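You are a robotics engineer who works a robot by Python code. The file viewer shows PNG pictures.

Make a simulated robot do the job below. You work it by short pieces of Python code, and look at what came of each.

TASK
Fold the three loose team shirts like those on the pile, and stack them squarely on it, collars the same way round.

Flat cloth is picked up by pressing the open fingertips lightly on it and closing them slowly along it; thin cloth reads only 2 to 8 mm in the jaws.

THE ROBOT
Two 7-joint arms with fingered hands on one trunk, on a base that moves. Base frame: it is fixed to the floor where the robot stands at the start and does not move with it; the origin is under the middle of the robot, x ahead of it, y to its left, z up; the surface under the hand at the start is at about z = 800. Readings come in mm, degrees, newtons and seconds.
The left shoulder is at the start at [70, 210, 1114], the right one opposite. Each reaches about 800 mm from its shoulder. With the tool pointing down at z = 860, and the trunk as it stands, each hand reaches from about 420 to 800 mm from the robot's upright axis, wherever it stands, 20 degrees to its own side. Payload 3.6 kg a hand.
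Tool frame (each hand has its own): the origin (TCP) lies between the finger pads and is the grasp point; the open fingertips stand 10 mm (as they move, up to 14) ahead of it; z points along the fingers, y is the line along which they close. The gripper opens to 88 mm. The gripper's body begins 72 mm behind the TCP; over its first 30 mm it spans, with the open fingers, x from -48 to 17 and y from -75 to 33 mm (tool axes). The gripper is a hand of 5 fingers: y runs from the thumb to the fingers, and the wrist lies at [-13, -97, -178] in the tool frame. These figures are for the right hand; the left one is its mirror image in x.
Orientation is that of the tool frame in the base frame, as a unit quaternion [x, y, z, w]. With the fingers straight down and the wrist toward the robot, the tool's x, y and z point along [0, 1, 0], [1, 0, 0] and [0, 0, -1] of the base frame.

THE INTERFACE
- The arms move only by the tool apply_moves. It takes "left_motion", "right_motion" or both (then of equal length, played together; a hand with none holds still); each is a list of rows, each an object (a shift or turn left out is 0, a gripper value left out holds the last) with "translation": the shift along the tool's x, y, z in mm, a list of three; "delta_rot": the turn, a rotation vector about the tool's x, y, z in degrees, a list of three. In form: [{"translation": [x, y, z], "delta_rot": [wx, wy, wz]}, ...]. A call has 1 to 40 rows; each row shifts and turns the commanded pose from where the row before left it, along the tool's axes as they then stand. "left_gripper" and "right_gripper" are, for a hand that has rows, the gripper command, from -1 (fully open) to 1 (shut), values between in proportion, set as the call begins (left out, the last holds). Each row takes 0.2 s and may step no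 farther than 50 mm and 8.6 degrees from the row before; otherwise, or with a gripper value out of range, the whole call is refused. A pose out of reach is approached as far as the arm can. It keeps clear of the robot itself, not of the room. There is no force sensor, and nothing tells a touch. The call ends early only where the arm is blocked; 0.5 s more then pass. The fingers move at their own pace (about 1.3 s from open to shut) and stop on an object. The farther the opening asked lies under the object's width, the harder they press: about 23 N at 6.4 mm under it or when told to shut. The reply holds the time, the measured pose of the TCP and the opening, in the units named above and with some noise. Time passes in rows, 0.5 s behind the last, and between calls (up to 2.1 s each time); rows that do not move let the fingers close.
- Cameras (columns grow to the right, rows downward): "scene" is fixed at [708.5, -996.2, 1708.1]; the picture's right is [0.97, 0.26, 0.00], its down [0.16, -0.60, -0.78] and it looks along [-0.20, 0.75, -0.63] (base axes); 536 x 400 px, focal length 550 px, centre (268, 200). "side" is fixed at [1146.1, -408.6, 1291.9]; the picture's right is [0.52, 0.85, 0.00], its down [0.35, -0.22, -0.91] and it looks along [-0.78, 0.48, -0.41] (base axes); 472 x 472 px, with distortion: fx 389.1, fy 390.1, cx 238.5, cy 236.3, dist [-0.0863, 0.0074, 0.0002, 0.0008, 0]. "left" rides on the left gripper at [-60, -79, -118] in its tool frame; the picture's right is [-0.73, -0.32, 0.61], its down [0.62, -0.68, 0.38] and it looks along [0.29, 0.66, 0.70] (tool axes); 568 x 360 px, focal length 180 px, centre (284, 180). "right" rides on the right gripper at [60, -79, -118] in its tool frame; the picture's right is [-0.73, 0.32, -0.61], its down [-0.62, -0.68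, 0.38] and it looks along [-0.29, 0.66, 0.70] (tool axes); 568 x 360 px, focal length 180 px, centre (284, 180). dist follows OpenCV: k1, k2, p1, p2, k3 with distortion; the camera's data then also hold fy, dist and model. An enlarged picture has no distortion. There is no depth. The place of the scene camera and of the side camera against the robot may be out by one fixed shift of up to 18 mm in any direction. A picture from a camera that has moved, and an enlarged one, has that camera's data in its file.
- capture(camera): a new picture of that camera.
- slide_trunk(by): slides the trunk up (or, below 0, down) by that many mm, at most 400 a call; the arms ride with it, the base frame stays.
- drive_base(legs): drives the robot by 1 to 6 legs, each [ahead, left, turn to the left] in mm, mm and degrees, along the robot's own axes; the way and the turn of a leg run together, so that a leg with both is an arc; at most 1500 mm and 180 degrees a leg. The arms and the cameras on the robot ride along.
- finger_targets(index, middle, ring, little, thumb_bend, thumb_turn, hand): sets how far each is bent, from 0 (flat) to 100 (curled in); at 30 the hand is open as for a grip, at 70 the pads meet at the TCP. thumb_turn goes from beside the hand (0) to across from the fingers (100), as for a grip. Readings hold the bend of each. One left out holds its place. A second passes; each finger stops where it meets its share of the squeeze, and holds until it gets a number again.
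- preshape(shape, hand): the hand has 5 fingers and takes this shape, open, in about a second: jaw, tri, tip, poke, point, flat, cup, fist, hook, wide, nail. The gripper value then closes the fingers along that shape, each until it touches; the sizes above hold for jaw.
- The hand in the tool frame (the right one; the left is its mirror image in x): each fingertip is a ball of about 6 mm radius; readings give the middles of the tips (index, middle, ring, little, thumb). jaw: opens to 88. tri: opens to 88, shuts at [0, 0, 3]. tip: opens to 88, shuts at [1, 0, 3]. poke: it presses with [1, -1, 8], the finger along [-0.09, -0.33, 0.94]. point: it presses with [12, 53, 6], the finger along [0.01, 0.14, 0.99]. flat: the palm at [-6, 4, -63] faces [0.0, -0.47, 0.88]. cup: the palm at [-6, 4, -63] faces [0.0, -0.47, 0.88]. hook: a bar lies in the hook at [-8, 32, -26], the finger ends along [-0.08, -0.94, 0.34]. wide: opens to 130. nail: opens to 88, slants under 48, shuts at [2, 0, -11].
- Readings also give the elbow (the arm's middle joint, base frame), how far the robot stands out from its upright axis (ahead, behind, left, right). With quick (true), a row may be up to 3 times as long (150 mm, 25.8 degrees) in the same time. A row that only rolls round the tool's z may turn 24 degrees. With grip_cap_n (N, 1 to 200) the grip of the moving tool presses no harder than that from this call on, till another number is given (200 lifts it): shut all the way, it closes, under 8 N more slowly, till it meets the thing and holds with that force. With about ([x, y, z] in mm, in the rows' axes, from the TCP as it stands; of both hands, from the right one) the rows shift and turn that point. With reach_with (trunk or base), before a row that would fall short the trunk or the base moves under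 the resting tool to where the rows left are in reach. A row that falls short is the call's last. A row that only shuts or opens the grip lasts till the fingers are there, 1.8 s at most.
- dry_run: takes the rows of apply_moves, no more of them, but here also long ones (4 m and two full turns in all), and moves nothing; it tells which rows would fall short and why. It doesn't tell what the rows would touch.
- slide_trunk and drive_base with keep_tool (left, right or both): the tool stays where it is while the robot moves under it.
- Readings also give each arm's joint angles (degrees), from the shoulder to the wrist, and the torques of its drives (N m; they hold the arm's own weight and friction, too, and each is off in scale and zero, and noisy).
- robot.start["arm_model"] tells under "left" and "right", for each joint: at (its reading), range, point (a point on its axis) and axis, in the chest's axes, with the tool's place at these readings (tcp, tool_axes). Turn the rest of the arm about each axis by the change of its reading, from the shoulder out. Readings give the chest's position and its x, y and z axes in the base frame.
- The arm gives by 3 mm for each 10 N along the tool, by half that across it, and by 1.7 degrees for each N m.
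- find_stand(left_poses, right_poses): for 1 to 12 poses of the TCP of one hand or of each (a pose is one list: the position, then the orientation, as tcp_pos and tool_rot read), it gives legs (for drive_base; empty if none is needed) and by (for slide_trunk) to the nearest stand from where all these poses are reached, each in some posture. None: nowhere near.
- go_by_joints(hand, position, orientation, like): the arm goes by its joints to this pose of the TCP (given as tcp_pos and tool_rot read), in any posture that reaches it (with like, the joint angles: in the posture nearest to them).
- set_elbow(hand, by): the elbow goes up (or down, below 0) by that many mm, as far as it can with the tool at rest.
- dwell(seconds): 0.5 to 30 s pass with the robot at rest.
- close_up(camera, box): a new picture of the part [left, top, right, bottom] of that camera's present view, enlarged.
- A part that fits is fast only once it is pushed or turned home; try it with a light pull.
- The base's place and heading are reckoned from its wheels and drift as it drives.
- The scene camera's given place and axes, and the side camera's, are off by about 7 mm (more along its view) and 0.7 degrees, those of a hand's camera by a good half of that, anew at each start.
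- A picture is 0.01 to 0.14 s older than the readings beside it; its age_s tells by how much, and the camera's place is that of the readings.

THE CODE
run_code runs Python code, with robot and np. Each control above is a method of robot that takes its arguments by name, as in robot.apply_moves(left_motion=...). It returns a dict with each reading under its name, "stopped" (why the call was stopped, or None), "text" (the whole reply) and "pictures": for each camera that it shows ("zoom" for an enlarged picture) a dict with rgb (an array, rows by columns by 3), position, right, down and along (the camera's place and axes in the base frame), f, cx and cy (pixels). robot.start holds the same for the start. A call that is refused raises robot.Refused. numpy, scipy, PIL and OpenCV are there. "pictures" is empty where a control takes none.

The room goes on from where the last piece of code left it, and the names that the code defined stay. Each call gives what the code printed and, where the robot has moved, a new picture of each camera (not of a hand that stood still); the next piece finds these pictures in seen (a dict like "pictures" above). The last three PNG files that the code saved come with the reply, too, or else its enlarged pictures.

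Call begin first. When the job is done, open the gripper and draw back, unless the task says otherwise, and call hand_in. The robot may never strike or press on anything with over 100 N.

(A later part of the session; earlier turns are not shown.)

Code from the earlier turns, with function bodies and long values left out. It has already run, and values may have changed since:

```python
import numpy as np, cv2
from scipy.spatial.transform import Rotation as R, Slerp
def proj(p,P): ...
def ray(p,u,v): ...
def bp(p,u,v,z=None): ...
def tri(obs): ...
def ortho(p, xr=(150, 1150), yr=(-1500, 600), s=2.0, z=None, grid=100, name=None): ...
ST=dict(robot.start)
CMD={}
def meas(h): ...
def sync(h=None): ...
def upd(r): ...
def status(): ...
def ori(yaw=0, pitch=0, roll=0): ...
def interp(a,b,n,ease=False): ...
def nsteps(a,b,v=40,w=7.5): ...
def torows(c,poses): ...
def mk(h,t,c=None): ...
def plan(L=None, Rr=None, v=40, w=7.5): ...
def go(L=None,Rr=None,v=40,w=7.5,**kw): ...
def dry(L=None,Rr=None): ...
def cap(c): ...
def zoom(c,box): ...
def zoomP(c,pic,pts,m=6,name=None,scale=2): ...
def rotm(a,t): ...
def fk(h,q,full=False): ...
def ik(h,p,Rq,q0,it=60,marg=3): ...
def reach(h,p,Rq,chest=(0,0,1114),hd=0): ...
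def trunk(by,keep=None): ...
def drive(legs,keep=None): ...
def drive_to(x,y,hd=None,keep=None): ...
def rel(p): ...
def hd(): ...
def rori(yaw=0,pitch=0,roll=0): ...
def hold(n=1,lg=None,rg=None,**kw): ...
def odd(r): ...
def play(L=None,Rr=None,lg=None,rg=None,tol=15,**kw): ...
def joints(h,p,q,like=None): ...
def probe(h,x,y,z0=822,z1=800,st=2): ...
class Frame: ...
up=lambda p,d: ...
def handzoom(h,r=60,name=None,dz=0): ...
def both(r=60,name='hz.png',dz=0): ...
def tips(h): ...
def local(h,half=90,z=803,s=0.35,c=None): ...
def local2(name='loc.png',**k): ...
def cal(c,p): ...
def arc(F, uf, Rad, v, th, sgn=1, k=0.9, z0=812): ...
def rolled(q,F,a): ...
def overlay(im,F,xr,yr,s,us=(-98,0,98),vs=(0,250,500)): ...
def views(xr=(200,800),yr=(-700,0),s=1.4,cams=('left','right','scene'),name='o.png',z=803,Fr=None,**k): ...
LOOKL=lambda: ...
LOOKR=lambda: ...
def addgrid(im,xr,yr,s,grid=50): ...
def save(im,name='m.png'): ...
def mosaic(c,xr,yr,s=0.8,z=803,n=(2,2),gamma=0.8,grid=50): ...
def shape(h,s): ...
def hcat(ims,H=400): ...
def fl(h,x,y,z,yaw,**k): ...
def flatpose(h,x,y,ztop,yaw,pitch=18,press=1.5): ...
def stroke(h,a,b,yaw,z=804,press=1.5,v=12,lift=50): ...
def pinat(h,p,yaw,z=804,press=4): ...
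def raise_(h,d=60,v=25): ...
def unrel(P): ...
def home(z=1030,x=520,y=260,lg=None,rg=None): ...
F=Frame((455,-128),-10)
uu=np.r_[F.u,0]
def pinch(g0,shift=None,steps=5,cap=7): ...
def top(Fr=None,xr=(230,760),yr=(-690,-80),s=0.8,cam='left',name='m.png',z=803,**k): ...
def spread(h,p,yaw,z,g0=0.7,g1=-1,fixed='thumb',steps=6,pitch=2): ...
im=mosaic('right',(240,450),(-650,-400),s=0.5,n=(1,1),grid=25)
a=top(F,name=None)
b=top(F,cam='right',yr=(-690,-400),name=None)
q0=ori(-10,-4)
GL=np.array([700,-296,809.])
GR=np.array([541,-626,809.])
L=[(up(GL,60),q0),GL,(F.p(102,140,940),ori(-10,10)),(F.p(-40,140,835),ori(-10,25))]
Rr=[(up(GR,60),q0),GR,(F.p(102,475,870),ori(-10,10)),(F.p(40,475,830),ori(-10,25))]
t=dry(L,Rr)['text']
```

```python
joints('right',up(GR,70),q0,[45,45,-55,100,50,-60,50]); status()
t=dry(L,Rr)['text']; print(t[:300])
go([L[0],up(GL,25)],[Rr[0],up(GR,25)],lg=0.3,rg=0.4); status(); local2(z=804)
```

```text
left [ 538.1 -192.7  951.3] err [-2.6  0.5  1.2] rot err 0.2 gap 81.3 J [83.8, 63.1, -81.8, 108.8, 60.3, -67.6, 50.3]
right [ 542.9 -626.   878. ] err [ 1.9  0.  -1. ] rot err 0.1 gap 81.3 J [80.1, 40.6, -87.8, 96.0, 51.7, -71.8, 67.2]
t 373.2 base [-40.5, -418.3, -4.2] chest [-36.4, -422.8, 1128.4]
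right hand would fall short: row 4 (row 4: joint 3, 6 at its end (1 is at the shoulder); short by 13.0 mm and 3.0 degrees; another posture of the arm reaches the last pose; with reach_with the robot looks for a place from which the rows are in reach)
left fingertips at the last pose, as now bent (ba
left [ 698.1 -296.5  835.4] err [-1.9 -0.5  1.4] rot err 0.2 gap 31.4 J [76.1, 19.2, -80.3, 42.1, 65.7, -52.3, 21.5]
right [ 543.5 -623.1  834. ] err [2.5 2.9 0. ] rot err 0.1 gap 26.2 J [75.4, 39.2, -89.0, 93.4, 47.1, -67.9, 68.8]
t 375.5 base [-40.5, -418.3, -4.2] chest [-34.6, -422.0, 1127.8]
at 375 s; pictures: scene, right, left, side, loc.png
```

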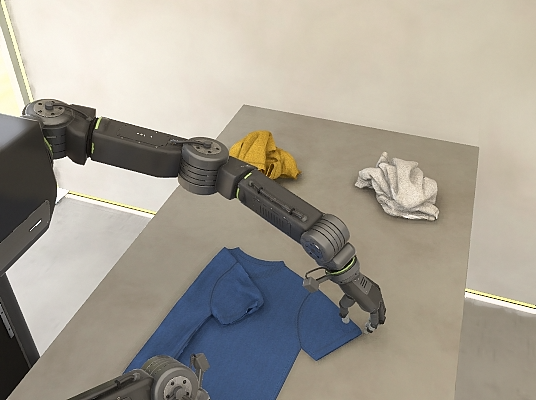

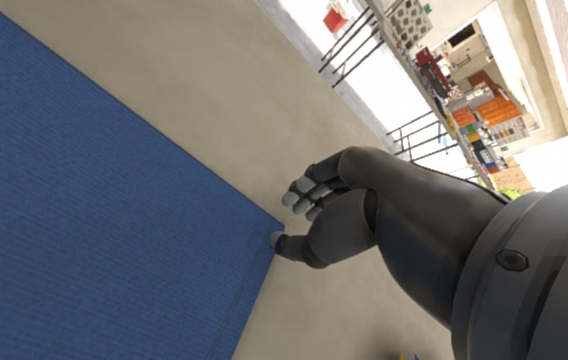

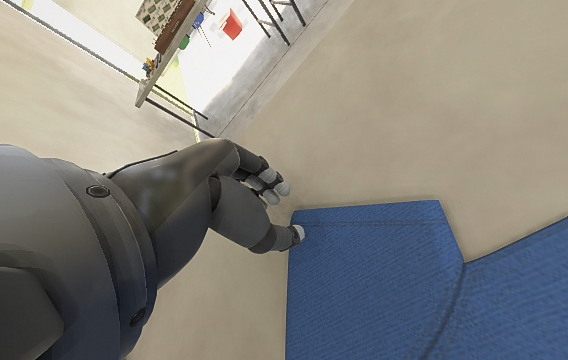

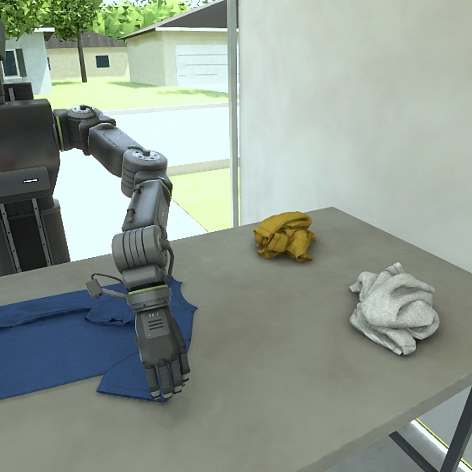

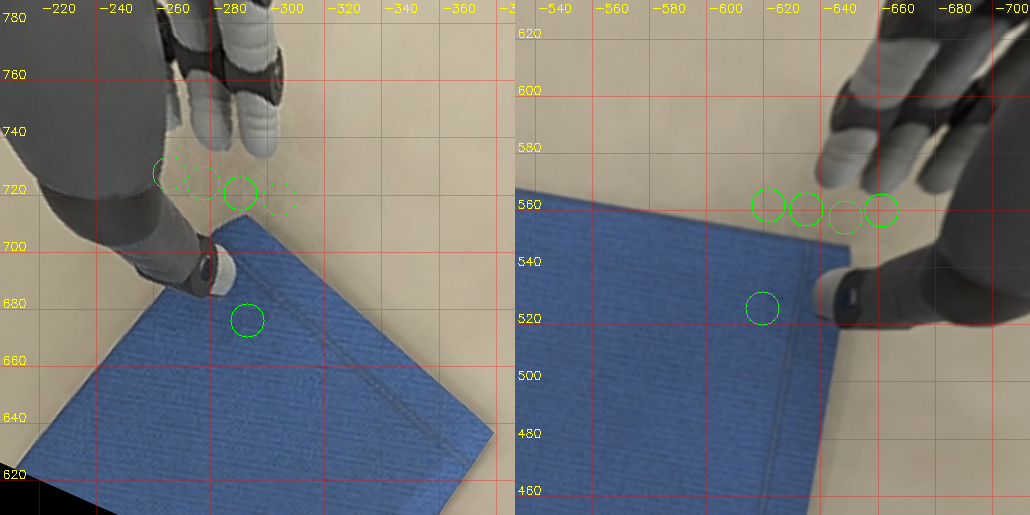

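```python
GL=np.array([701,-294,808.]);GR=np.array([539,-631,808.])
go([up(GL,20),GL],[up(GR,20),GR],v=8); print(tips('left').round(1),tips('right').round(1))
pinch({'left':0.3,'right':0.4},{'left':-uu*16,'right':-uu*14}); status()
a1,b1=both(50,'h1.png')
go([up(CMD['left'][0],40)-uu*8],[up(CMD['right'][0],25)-uu*6],v=8); status()
a2,b2=both(80,'h2.png')
```

```text
[[ 719.2 -301.7  807. ]
 [ 720.8 -286.9  805.7]
 [ 724.3 -273.9  809.1]
 [ 727.8 -262.   819.4]
 [ 676.4 -289.4  810.1]] [[ 558.8 -629.4  806.9]
 [ 556.1 -642.5  807.8]
 [ 553.7 -655.9  810.3]
 [ 555.9 -668.5  820. ]
 [ 520.2 -626.9  810.6]]
{'left': 3.5, 'right': 6.8}
left [ 683.6 -290.9  810.4] err [-1.6  0.3  2.4] rot err 0.5 gap 3.5 J [73.5, 22.0, -82.3, 46.8, 63.8, -49.7, 25.4]
right [ 525.8 -629.5  809.5] err [ 0.6 -0.9  1.5] rot err 0.3 gap 6.8 J [71.9, 40.9, -89.6, 95.8, 43.1, -66.4, 71.4]
t 382.1 base [-40.5, -418.3, -4.2] chest [-36.0, -421.9, 1130.3]
left [ 675.1 -288.9  849. ] err [-2.3  0.9  1. ] rot err 0.5 gap 2.7 J [76.3, 26.6, -81.4, 56.4, 62.6, -55.3, 29.4]
right [ 520.  -627.7  831.9] err [ 0.7 -0.2 -1.1] rot err 0.3 gap 6.7 J [73.6, 42.5, -88.3, 99.5, 44.8, -69.6, 71.2]
t 383.9 base [-40.5, -418.3, -4.2] chest [-35.2, -421.3, 1129.7]
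at 384 s; pictures: scene, right, left, side, h1.png, h2.png
```

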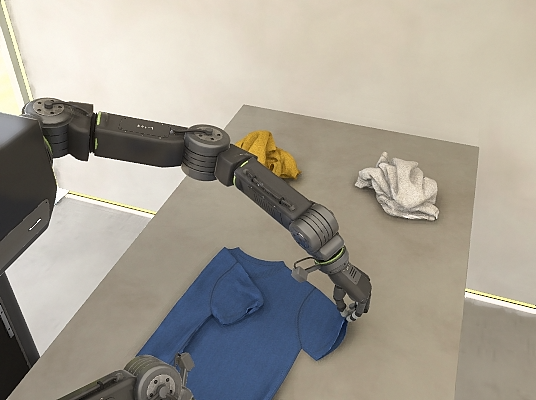

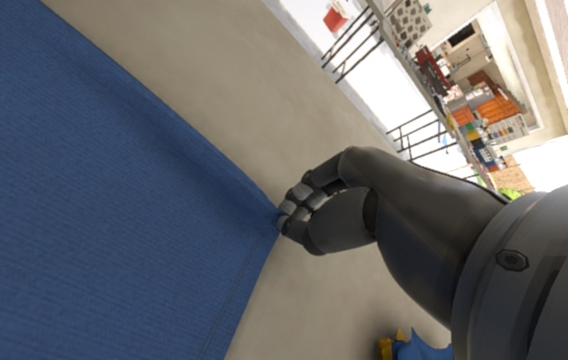

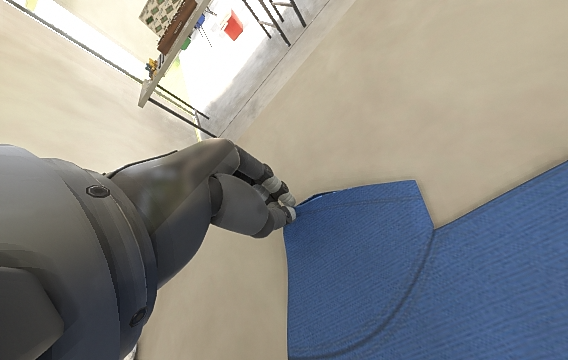

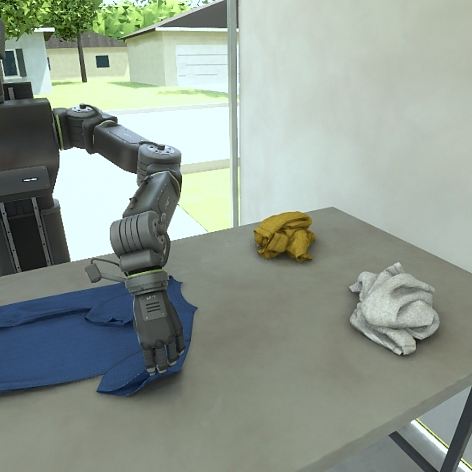

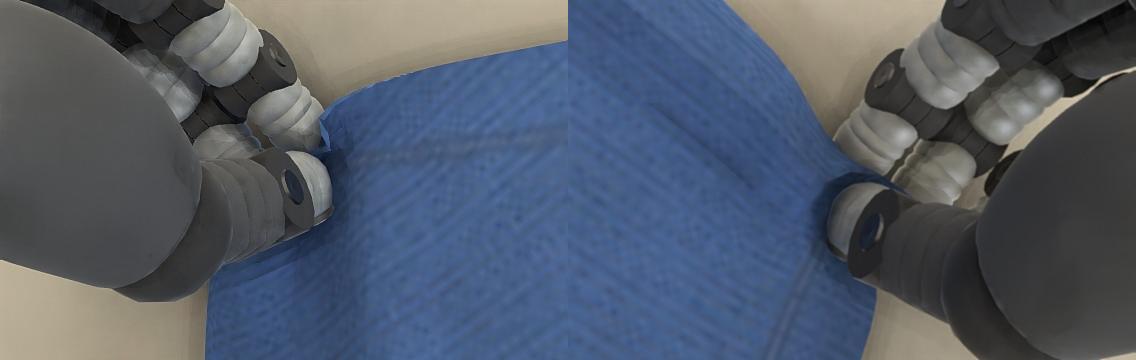

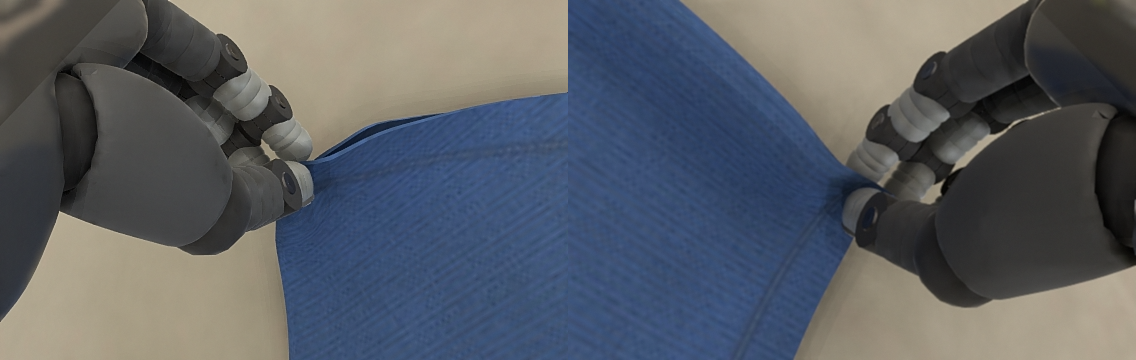

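```python
ths=[30,45,60,75,90,105]
L=[(arc(F,106,146,122,t,sgn=-1,k=0.93,z0=808),ori(-10,-4+t/180*25)) for t in ths]
Rr=[(arc(F,106,50,480,t,sgn=-1,k=0.95,z0=810),ori(-10,-4+t/180*25)) for t in ths]
print(dry(L,Rr)['text'][:100])
go(L,Rr,v=10); status()
cl,cr=CMD['left'],CMD['right']
drive([[-110,0,0]],keep='both'); status(); print(meas('left')[0]-cl[0],meas('right')[0]-cr[0])
views(xr=(200,750),Fr=F,us=(-88,0,103))
```

```text
every row is in reach
left fingertips at the last pose, as now bent (base frame): [[507.0, -266.0, 9
left [ 498.7 -260.2  940.5] err [-2.3 -0.2  1.3] rot err 0.1 gap 1.5 J [74.7, 62.5, -79.4, 124.8, 40.7, -66.6, 64.5]
right [ 463.1 -616.4  856. ] err [-0.2  0.5  0.1] rot err 0.4 gap 6.7 J [68.9, 49.8, -89.5, 121.9, 22.6, -77.8, 86.9]
t 389.1 base [-40.5, -418.3, -4.2] chest [-37.4, -421.0, 1133.5]
left [ 500.3 -257.9  939.9] err [0. 0. 0.] rot err 0.0 gap 1.5 J [78.1, 49.1, -80.1, 97.6, 46.6, -58.1, 51.9]
right [ 464.7 -616.   855.5] err [0. 0. 0.] rot err 0.0 gap 6.7 J [72.6, 39.7, -87.7, 95.8, 29.3, -64.8, 76.6]
t 391.9 base [-146.7, -412.7, -4.3] chest [-143.4, -411.8, 1133.9]
[-0.69104182  2.09150819  0.74659131] [ 1.40585357  0.8672555  -0.38147675]
at 392 s; pictures: scene, right, left, side, o.png
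```

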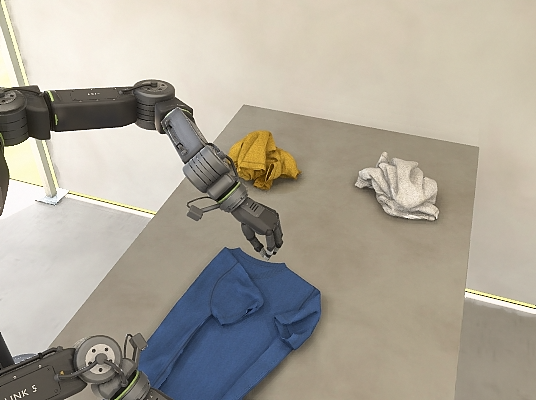

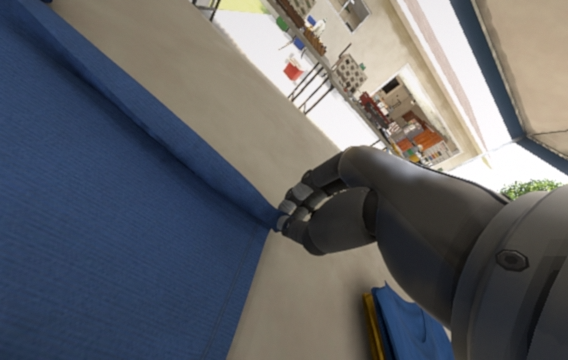

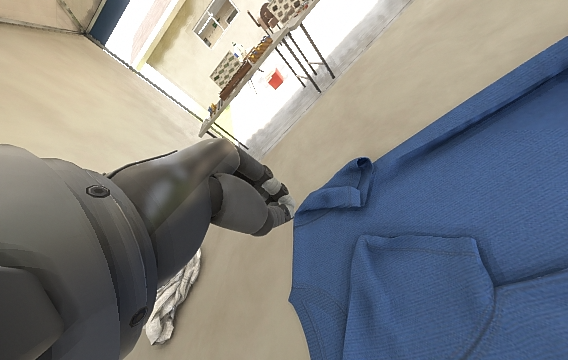

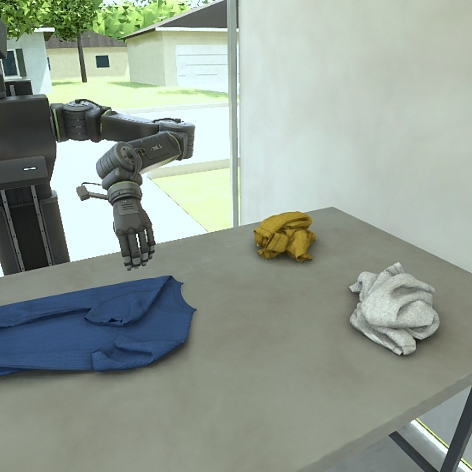

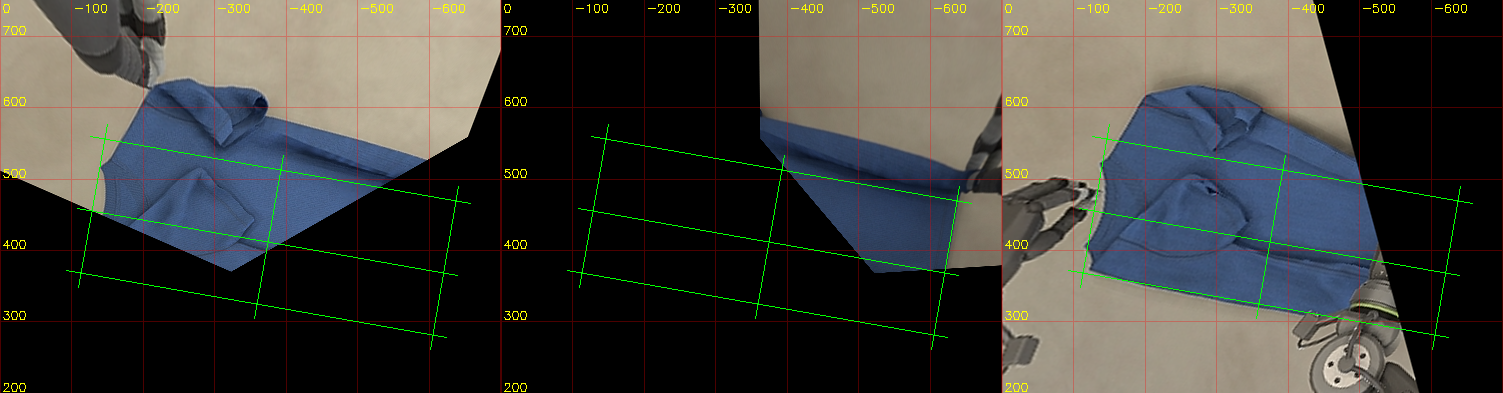

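```python
go([([540,-240,900],ori(-10,0))],lg=0.1)
p1=cap('left'); z1=zoomP('left',p1,[[520,-220,800],[640,-220,800],[640,-390,800],[520,-390,840]])
zs=zoom('scene',[255,285,345,355]);zd=zoom('side',[80,320,200,385])
save(hcat([z1['rgb'],zs['rgb'],zd['rgb']],360),'z.png')
print([hcat([i['rgb']],360).shape for i in (z1,zs,zd)],zs['rgb'].shape,zd['rgb'].shape)
save(mosaic('left',(480,680),(-420,-170),s=0.45,z=820,n=(1,1),grid=25))
```

```text
[(360, 568, 3), (360, 482, 3), (360, 360, 3)] (400, 536, 3) (472, 472, 3)
at 393 s; pictures: scene, left, side, z.png, m.png
```

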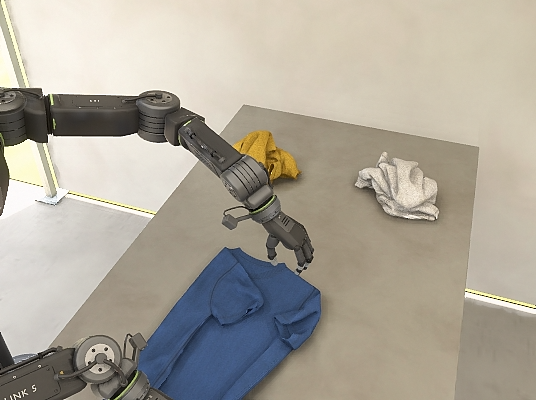

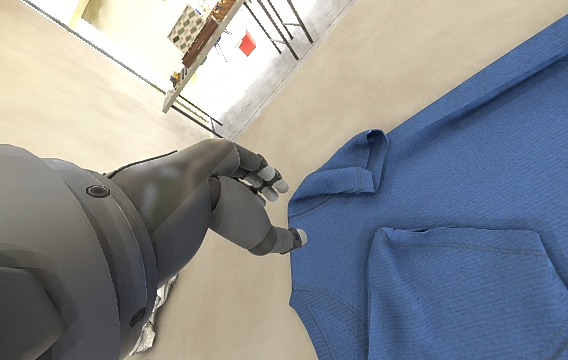

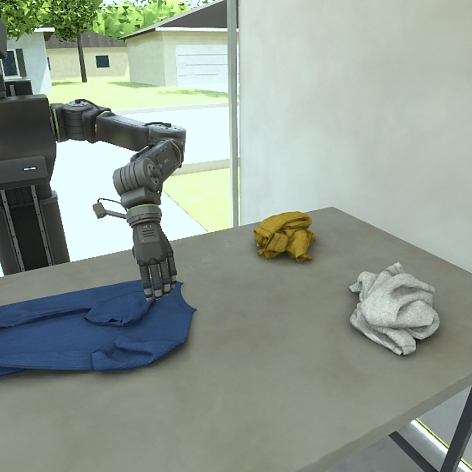

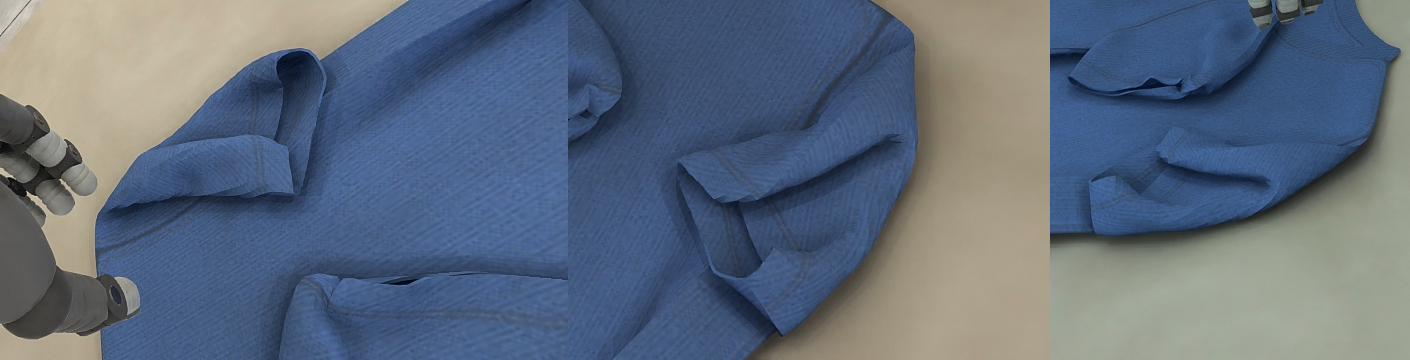

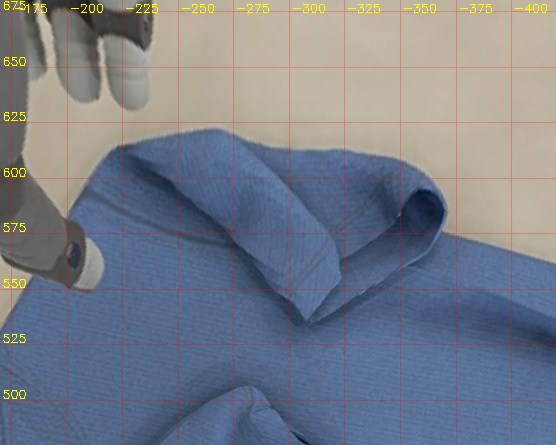

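```python
qq=ori(-10,12)
go([([553,-299,860],qq),[553,-299,821]],v=15); print(tips('left').round(1))
pinch({'left':0.1},{'left':uu*6},steps=4,cap=10)
a=handzoom('left',60)
go([up(CMD['left'][0],45)],v=8); b=handzoom('left',110); status()
save(np.hstack([a['rgb'],b['rgb']]),'h1.png')
```

```text
[[ 576.1 -310.3  824.1]
 [ 579.1 -296.1  823.7]
 [ 581.2 -281.9  827.8]
 [ 583.4 -269.7  837.4]
 [ 526.3 -294.9  813.7]]
{'left': 6.2}
left [ 560.3 -299.4  867.1] err [1.4 0.6 1.1] rot err 0.3 gap 5.7 J [71.9, 34.3, -80.2, 76.0, 40.0, -48.6, 50.2]
right [ 464.1 -616.9  855.9] err [-0.6 -0.9  0.4] rot err 0.2 gap 6.7 J [73.0, 39.9, -87.5, 96.4, 29.8, -65.3, 76.4]
t 400.5 base [-146.5, -412.6, -4.3] chest [-144.3, -412.8, 1128.7]
at 401 s; pictures: scene, left, side, h1.png
```

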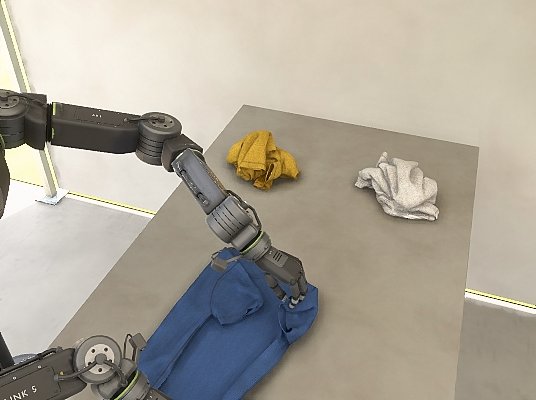

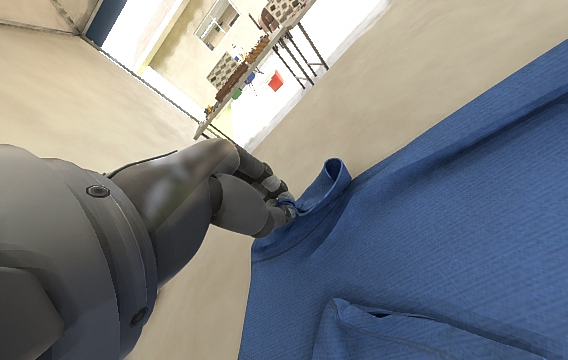

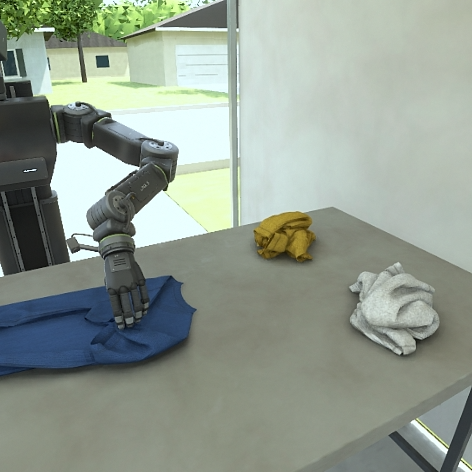

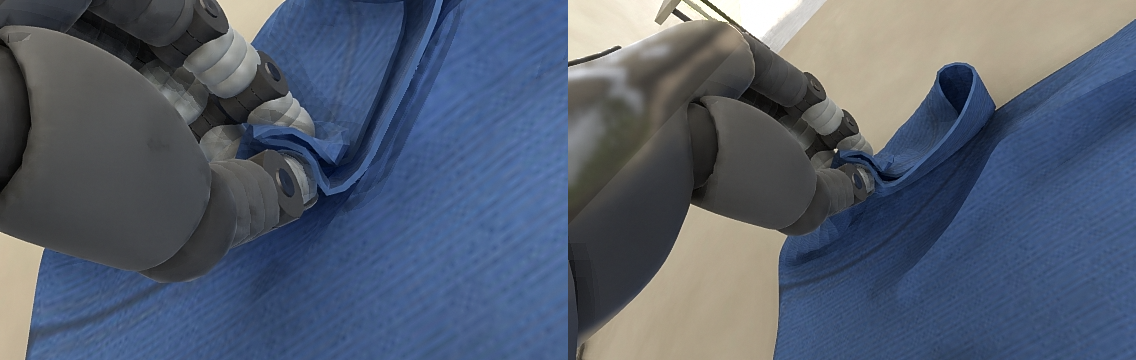

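```python
go([(arc(F,106,146,135,85,sgn=-1,k=0.9,z0=808),ori(-10,10)),(arc(F,106,146,135,105,sgn=-1,k=0.9,z0=808),ori(-10,11))],v=10)
ths=[120,135,150,163]
L=[(arc(F,106,148,135,t,sgn=-1,k=0.93,z0=812),ori(-10,-4+t/180*30)) for t in ths]
Rr=[(arc(F,106,52,480,t,sgn=-1,k=0.9,z0=814),ori(-10,-4+t/180*30)) for t in ths]
print(dry(L,Rr)['text'][:100])
go(L,Rr,v=10); status()
views(xr=(200,750),Fr=F,us=(-88,0,103))
```

```text
every row is in reach
left fingertips at the last pose, as now bent (base frame): [[405.0, -262.0, 8
left [ 397.6 -255.4  852.1] err [ 1.  -0.6 -0.1] rot err 0.3 gap 5.7 J [56.8, 61.3, -82.0, 122.7, 4.8, -56.5, 80.8]
right [ 426.4 -609.5  826.9] err [-0.7  1.  -0.8] rot err 0.2 gap 6.7 J [63.5, 43.5, -89.7, 107.5, 3.7, -69.0, 91.1]
t 407.6 base [-146.5, -412.6, -4.3] chest [-145.7, -412.5, 1128.1]
at 408 s; pictures: scene, right, left, side, o.png
```

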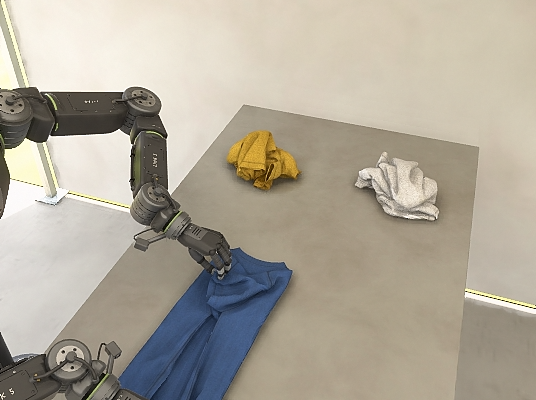

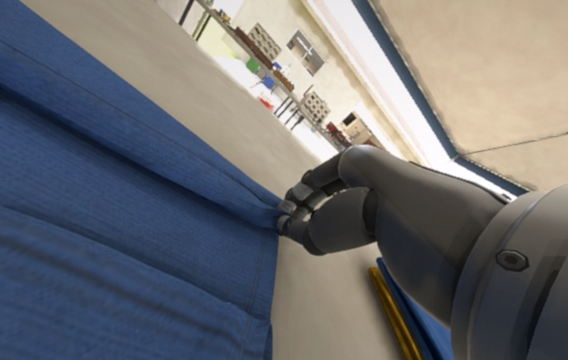

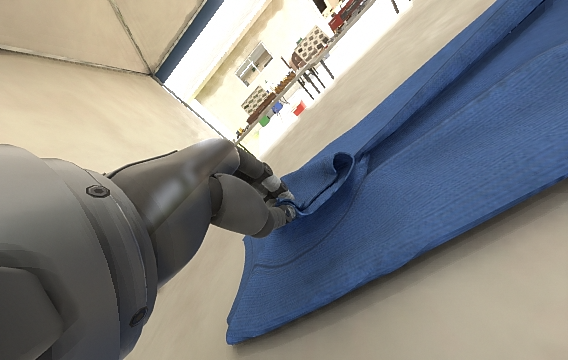

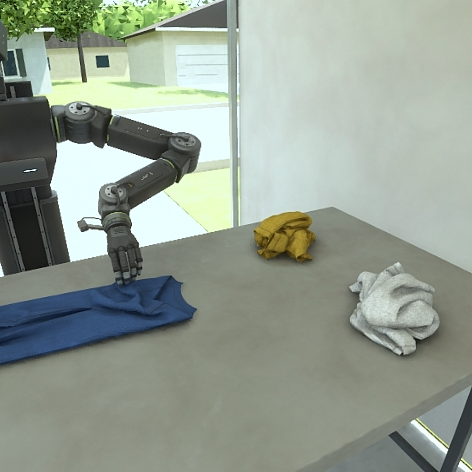

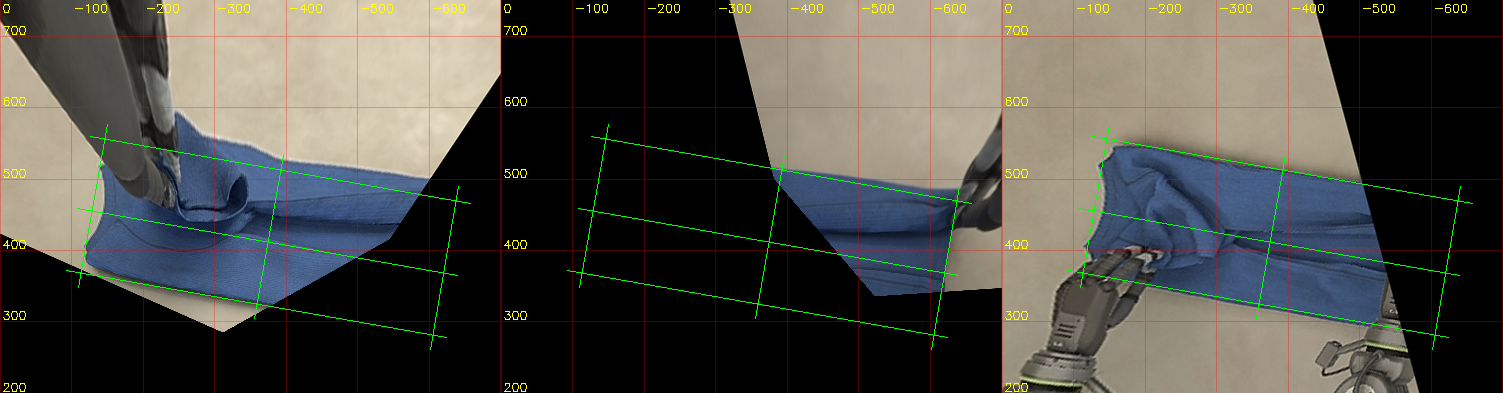

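```python
go([F.p(-52,133,834)],[F.p(50,480,823)],v=8)
hold(2,lg=0.3,rg=0.3)
go([(F.p(-58,133,831),ori(-10,8)),F.p(-110,128,829)],[(F.p(44,480,824),ori(-10,8)),F.p(-10,480,823)],v=8)
go([up(CMD['left'][0],60)],[up(CMD['right'][0],60)],v=20)
trunk(90)
home(x=500,y=250)
a=top(F,name=None,xr=(230,600),us=(-88,0,103));b=top(F,cam='right',xr=(230,600),yr=(-690,-400),name=None,us=(-88,0,103)); save(np.hstack([a,b]))
```

```text
at 417 s; pictures: scene, right, left, side, m.png
```

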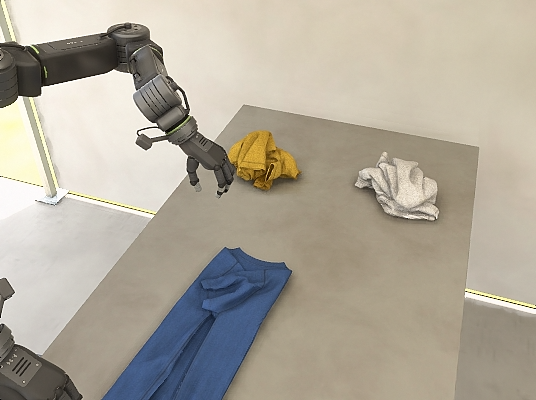

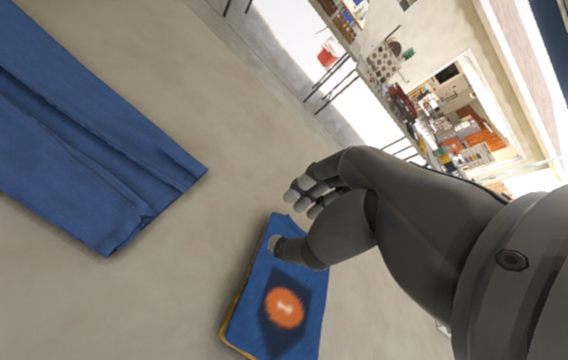

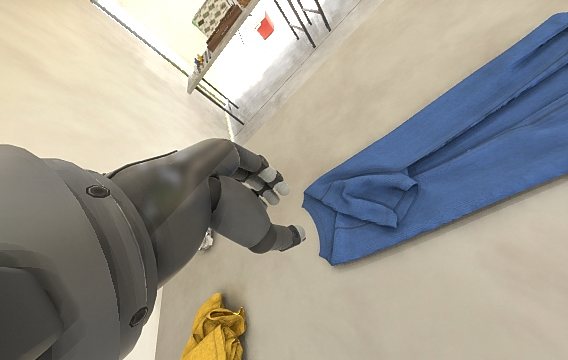

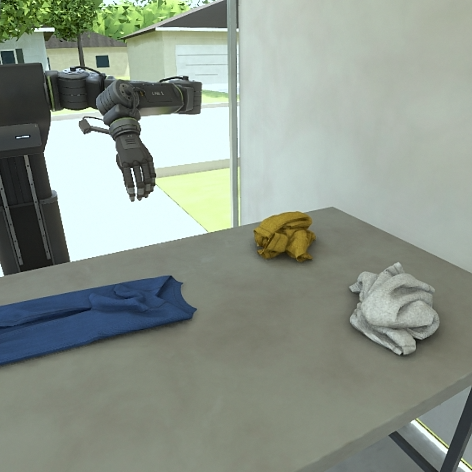

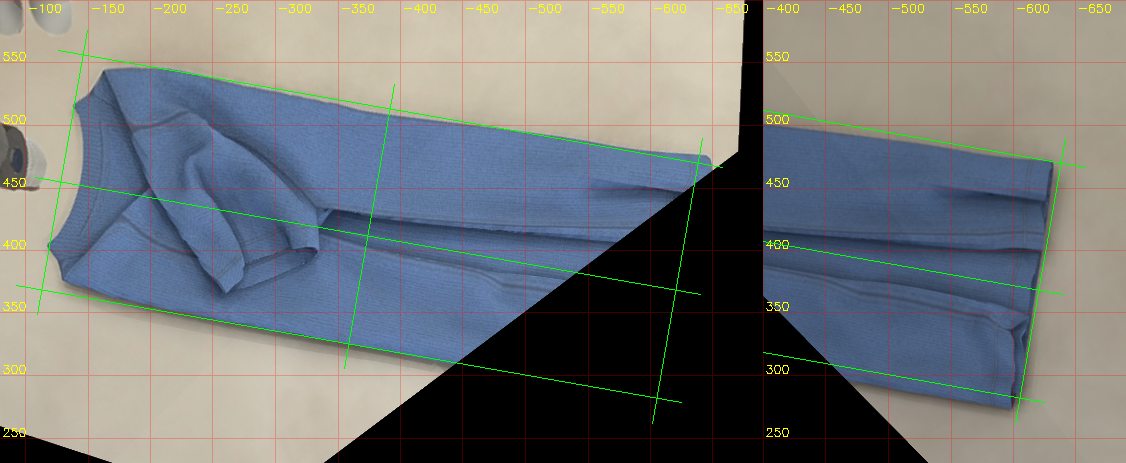

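```python
def jz(h):
    p,Ro,pts,axs=fk(h,ST[h+'_joint angles'],True); return np.radians(1)*0+np.cross(axs,p-pts)[:,2]/1000.
def fz(h,t0):
    j=jz(h)[:5]; d=(np.array(ST[h+'_joint torques'])-t0)[:5]; return -float(j@d/(j@j))
def touch(h,z1,st=2.,thr=3.,verbose=False):
    k='L' if h=='left' else 'Rr'
    go(**{k:[up(CMD[h][0],-st)]}); t0=np.array(ST[h+'_joint torques']); log=[]
    while CMD[h][0][2]-st>=z1:
        go(**{k:[up(CMD[h][0],-st)]}); f=fz(h,t0); log.append((round(CMD[h][0][2]),round(f,1)))
        if f>thr: break
        if abs(f)<1.2: t0=0.6*t0+0.4*np.array(ST[h+'_joint torques'])
    print(h,'touch',log); return CMD[h][0][2]
Fs=Frame(F.p(7,0,0)[:2],-10)
C0=Fs.p(0,250,0); C1=np.array([440,-420,0.]); ROT=95.6
def rotpose(p,q,t):
    Rz=R.from_euler('z',ROT*t,degrees=True); return (C0+(C1-C0)*t+Rz.apply(p-C0),Rz*q)
pL=Fs.p(0,140,820);pR=Fs.p(0,395,813);qL=ori(-100);qR=ori(-10)
L=[rotpose(pL,qL,t) for t in np.linspace(0,1,6)];Rr=[rotpose(pR,qR,t) for t in np.linspace(0,1,6)]
print(C0,L[-1][0],Rr[-1][0])
print(dry([(up(pL,60),qL)]+L,[(up(pR,60),qR)]+Rr)['text'][:500])
```

```text
[ 418.48160985 -375.4174755     0.        ] [ 330.32419726 -411.56090691  820.        ] [ 584.57264907 -431.12425908  813.        ]
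right hand would fall short: row 5, 6, 7 (row 5: the arm is stretched; short by 15.0 mm and 6.0 degrees; no clear posture reaches the last pose from here; it does with the base 200.0 mm ahead and 0.0 to the left; with reach_with the robot looks for a place from which the rows are in reach)
left fingertips at the last pose, as now bent (base frame): [[350.0, -420.0, 817.0], [350.0, -406.0, 816.0], [352.0, -392.0, 820.0], [354.0, -380.0, 830.0], [307.0, -411.0, 818.0]]
right fingertips at the last
at 417 s; pictures: scene, side
```

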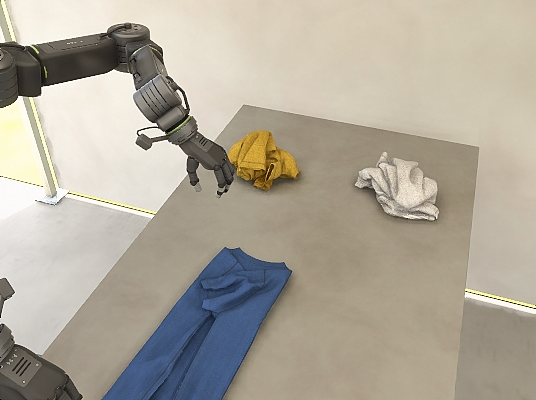

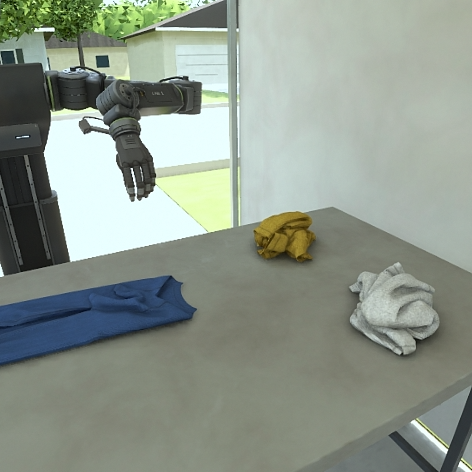

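```python
drive_to(-70,-360)
qR=ori(-50); qL=ori(-100)
L=[rotpose(pL,qL,t) for t in np.linspace(0,1,6)];Rr=[rotpose(pR,qR,t) for t in np.linspace(0,1,6)]
t=dry([(up(pL,60),qL)]+L,[(up(pR,60),qR)]+Rr)['text'];print(t[:400])
if t.startswith('every'):
    go([(up(pL,80),qL),up(pL,22)],[(up(pR,80),qR),up(pR,14)],lg=-0.6,rg=-0.8)
    zl=touch('left',812); zr=touch('right',808); status()
```

```text
every row is in reach
left fingertips at the last pose, as now bent (base frame): [[351.0, -419.0, 816.0], [352.0, -405.0, 815.0], [353.0, -391.0, 819.0], [356.0, -379.0, 829.0], [308.0, -411.0, 817.0]]
right fingertips at the last pose, as now bent (base frame): [[595.0, -412.0, 808.0], [605.0, -422.0, 808.0], [616.0, -431.0, 811.0], [626.0, -439.0, 821.0], [568.0, -446.0, 808.0]]
left touch [(838, 0.3), (836, 0.5), (834, 0.6), (832, 0.2), (830, -0.2), (828, 0.6), (826, -0.3), (824, -0.1), (822, 0.2), (820, 0.5), (818, 0.2), (816, 1.1), (814, 3.1)]
right touch [(823, 0.6), (821, 1.2), (819, 0.2), (817, 0.4), (815, 3.1)]
left [ 437.6 -268.6  814.1] err [ 0.  -1.5  0.1] rot err 0.3 gap 72.4 J [57.2, 38.4, -80.6, 76.3, 104.6, -56.6, -72.9]
right [ 391.9 -517.8  813.6] err [-1.4  0.4 -1.4] rot err 0.1 gap 80.0 J [90.1, 13.6, -136.5, 100.8, 54.0, -75.1, 150.7]
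t 436.0 base [-74.4, -359.0, -4.3] chest [-68.6, -361.5, 1224.8]
at 436 s; pictures: scene, right, left, side
```

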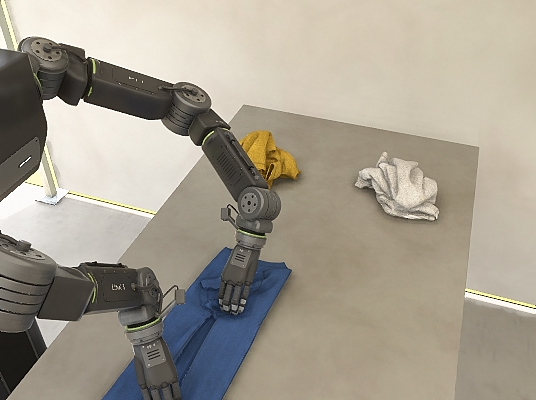

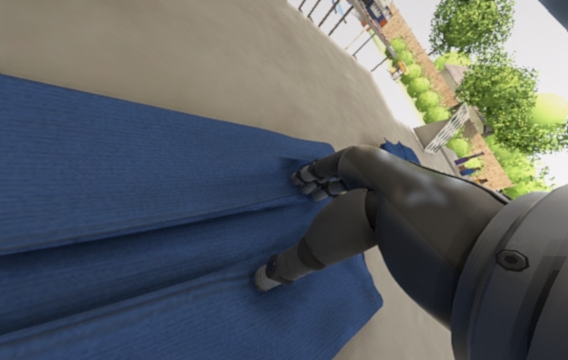

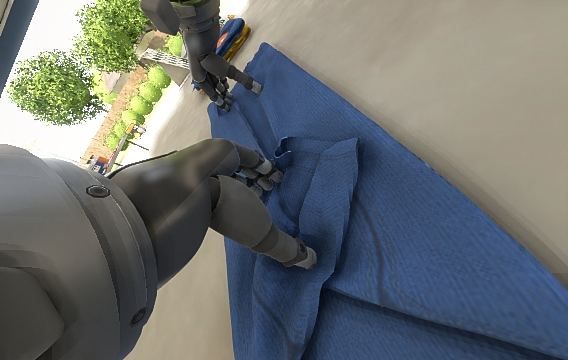

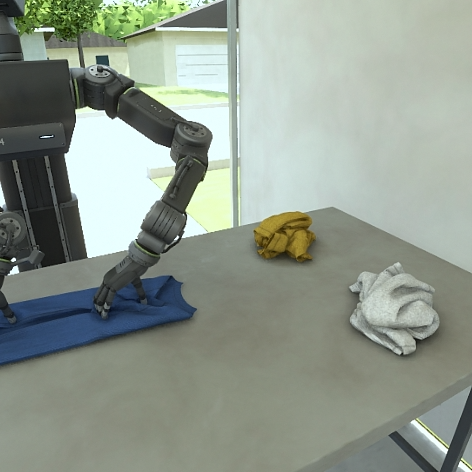

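```python
pL[2]=814;pR[2]=813
ts=np.linspace(0,0.5,16)
play([rotpose(pL,qL,t) for t in ts],[rotpose(pR,qR,t) for t in ts]); status()
```

```text
left [ 360.7 -310.3  815.7] err [-1.1  0.5  1.7] rot err 0.4 gap 59.9 J [44.5, 46.5, -80.2, 112.4, 36.3, -45.1, 26.2]
right [ 517.9 -510.3  812.9] err [-0.2  2.  -0.1] rot err 0.2 gap 76.1 J [81.8, 23.1, -122.9, 79.7, 39.3, -42.4, 91.4]
t 439.9 base [-74.4, -359.0, -4.3] chest [-68.9, -360.7, 1224.1]
at 440 s; pictures: scene, right, left, side
```

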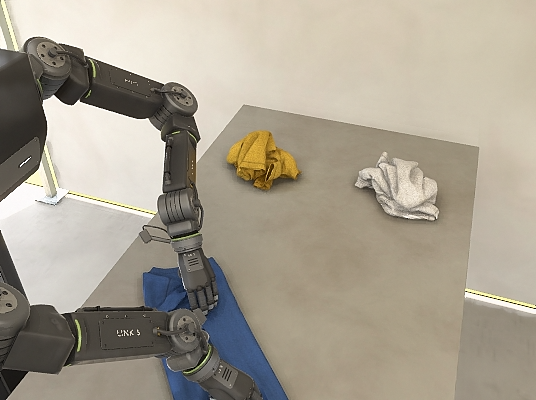

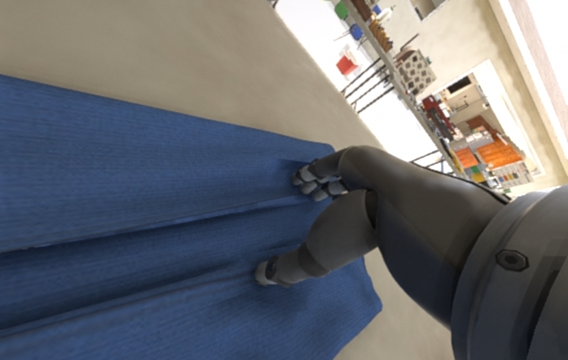

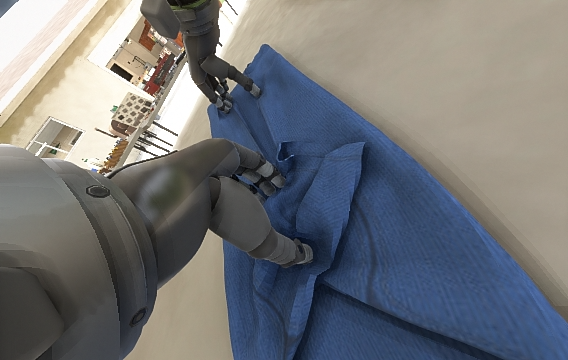

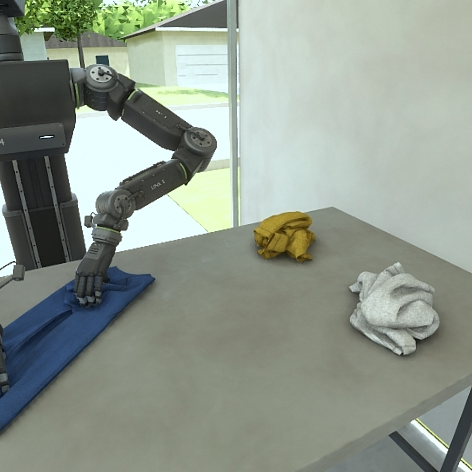

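```python
ts=np.linspace(0.5,1,16)[1:]
play([rotpose(pL,qL,t) for t in ts],[rotpose(pR,qR,t) for t in ts]); status()
go([up(CMD['left'][0],50)],[up(CMD['right'][0],70)],v=15)
go([CMD['left'][0]+[60,130,30]],[CMD['right'][0]+[-50,-130,30]])
home(x=500,y=240)
drive_to(-120,-420)
a=top(None,name=None,xr=(140,760),yr=(-570,-270));b=top(None,cam='right',xr=(140,760),yr=(-570,-270),name=None); save(np.hstack([a,b]))
```

```text
left [ 329.  -412.2  815. ] err [-1.3 -0.6  1. ] rot err 0.3 gap 59.6 J [73.1, 11.7, -119.5, 108.7, 25.6, -81.2, 118.0]
right [ 585.8 -431.5  813.1] err [ 1.2 -0.4  0.1] rot err 0.3 gap 75.9 J [68.0, 3.6, -96.6, 28.8, 109.9, -34.3, -38.7]
t 443.7 base [-74.4, -359.0, -4.3] chest [-69.5, -360.5, 1224.9]
at 452 s; pictures: scene, right, left, side, m.png
```

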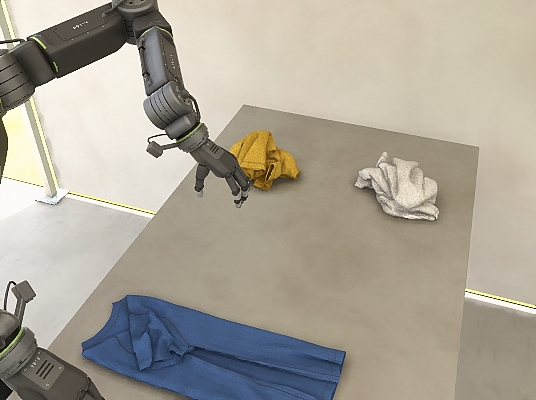

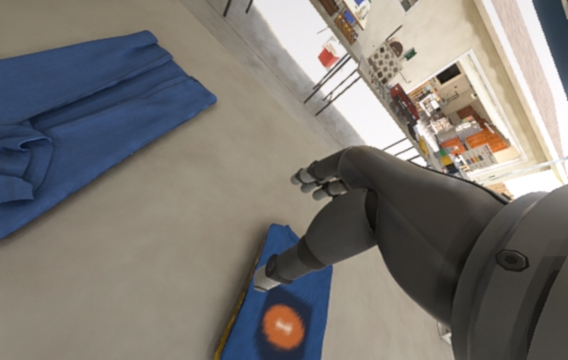

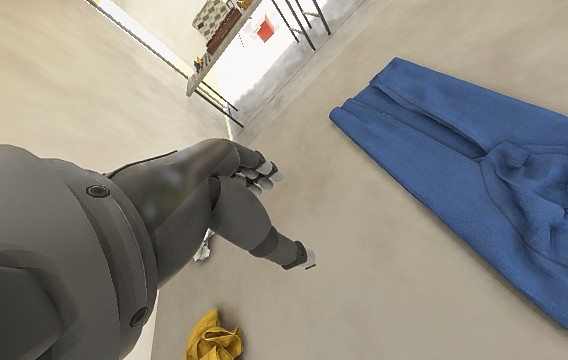

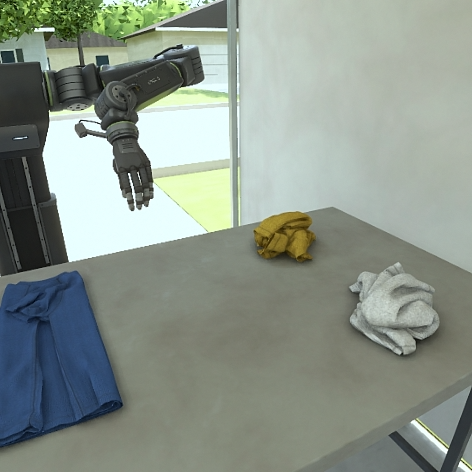

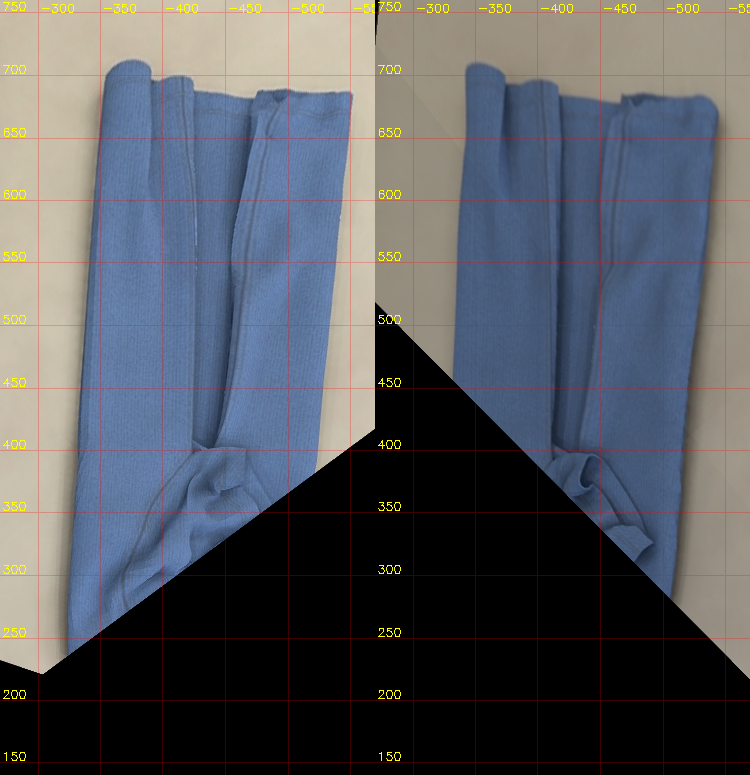

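```python
drive_to(-260,-410)
a=top(None,name=None,xr=(140,760),yr=(-570,-270));b=top(None,cam='right',xr=(140,760),yr=(-570,-270),name=None); save(np.hstack([a,b]))
zs=zoom('scene',[70,280,230,400]);zd=zoom('side',[0,255,110,365])
save(hcat([zs['rgb'],zd['rgb']],400),'z.png')
```

```text
at 453 s; pictures: scene, right, left, side, m.png, z.png
```

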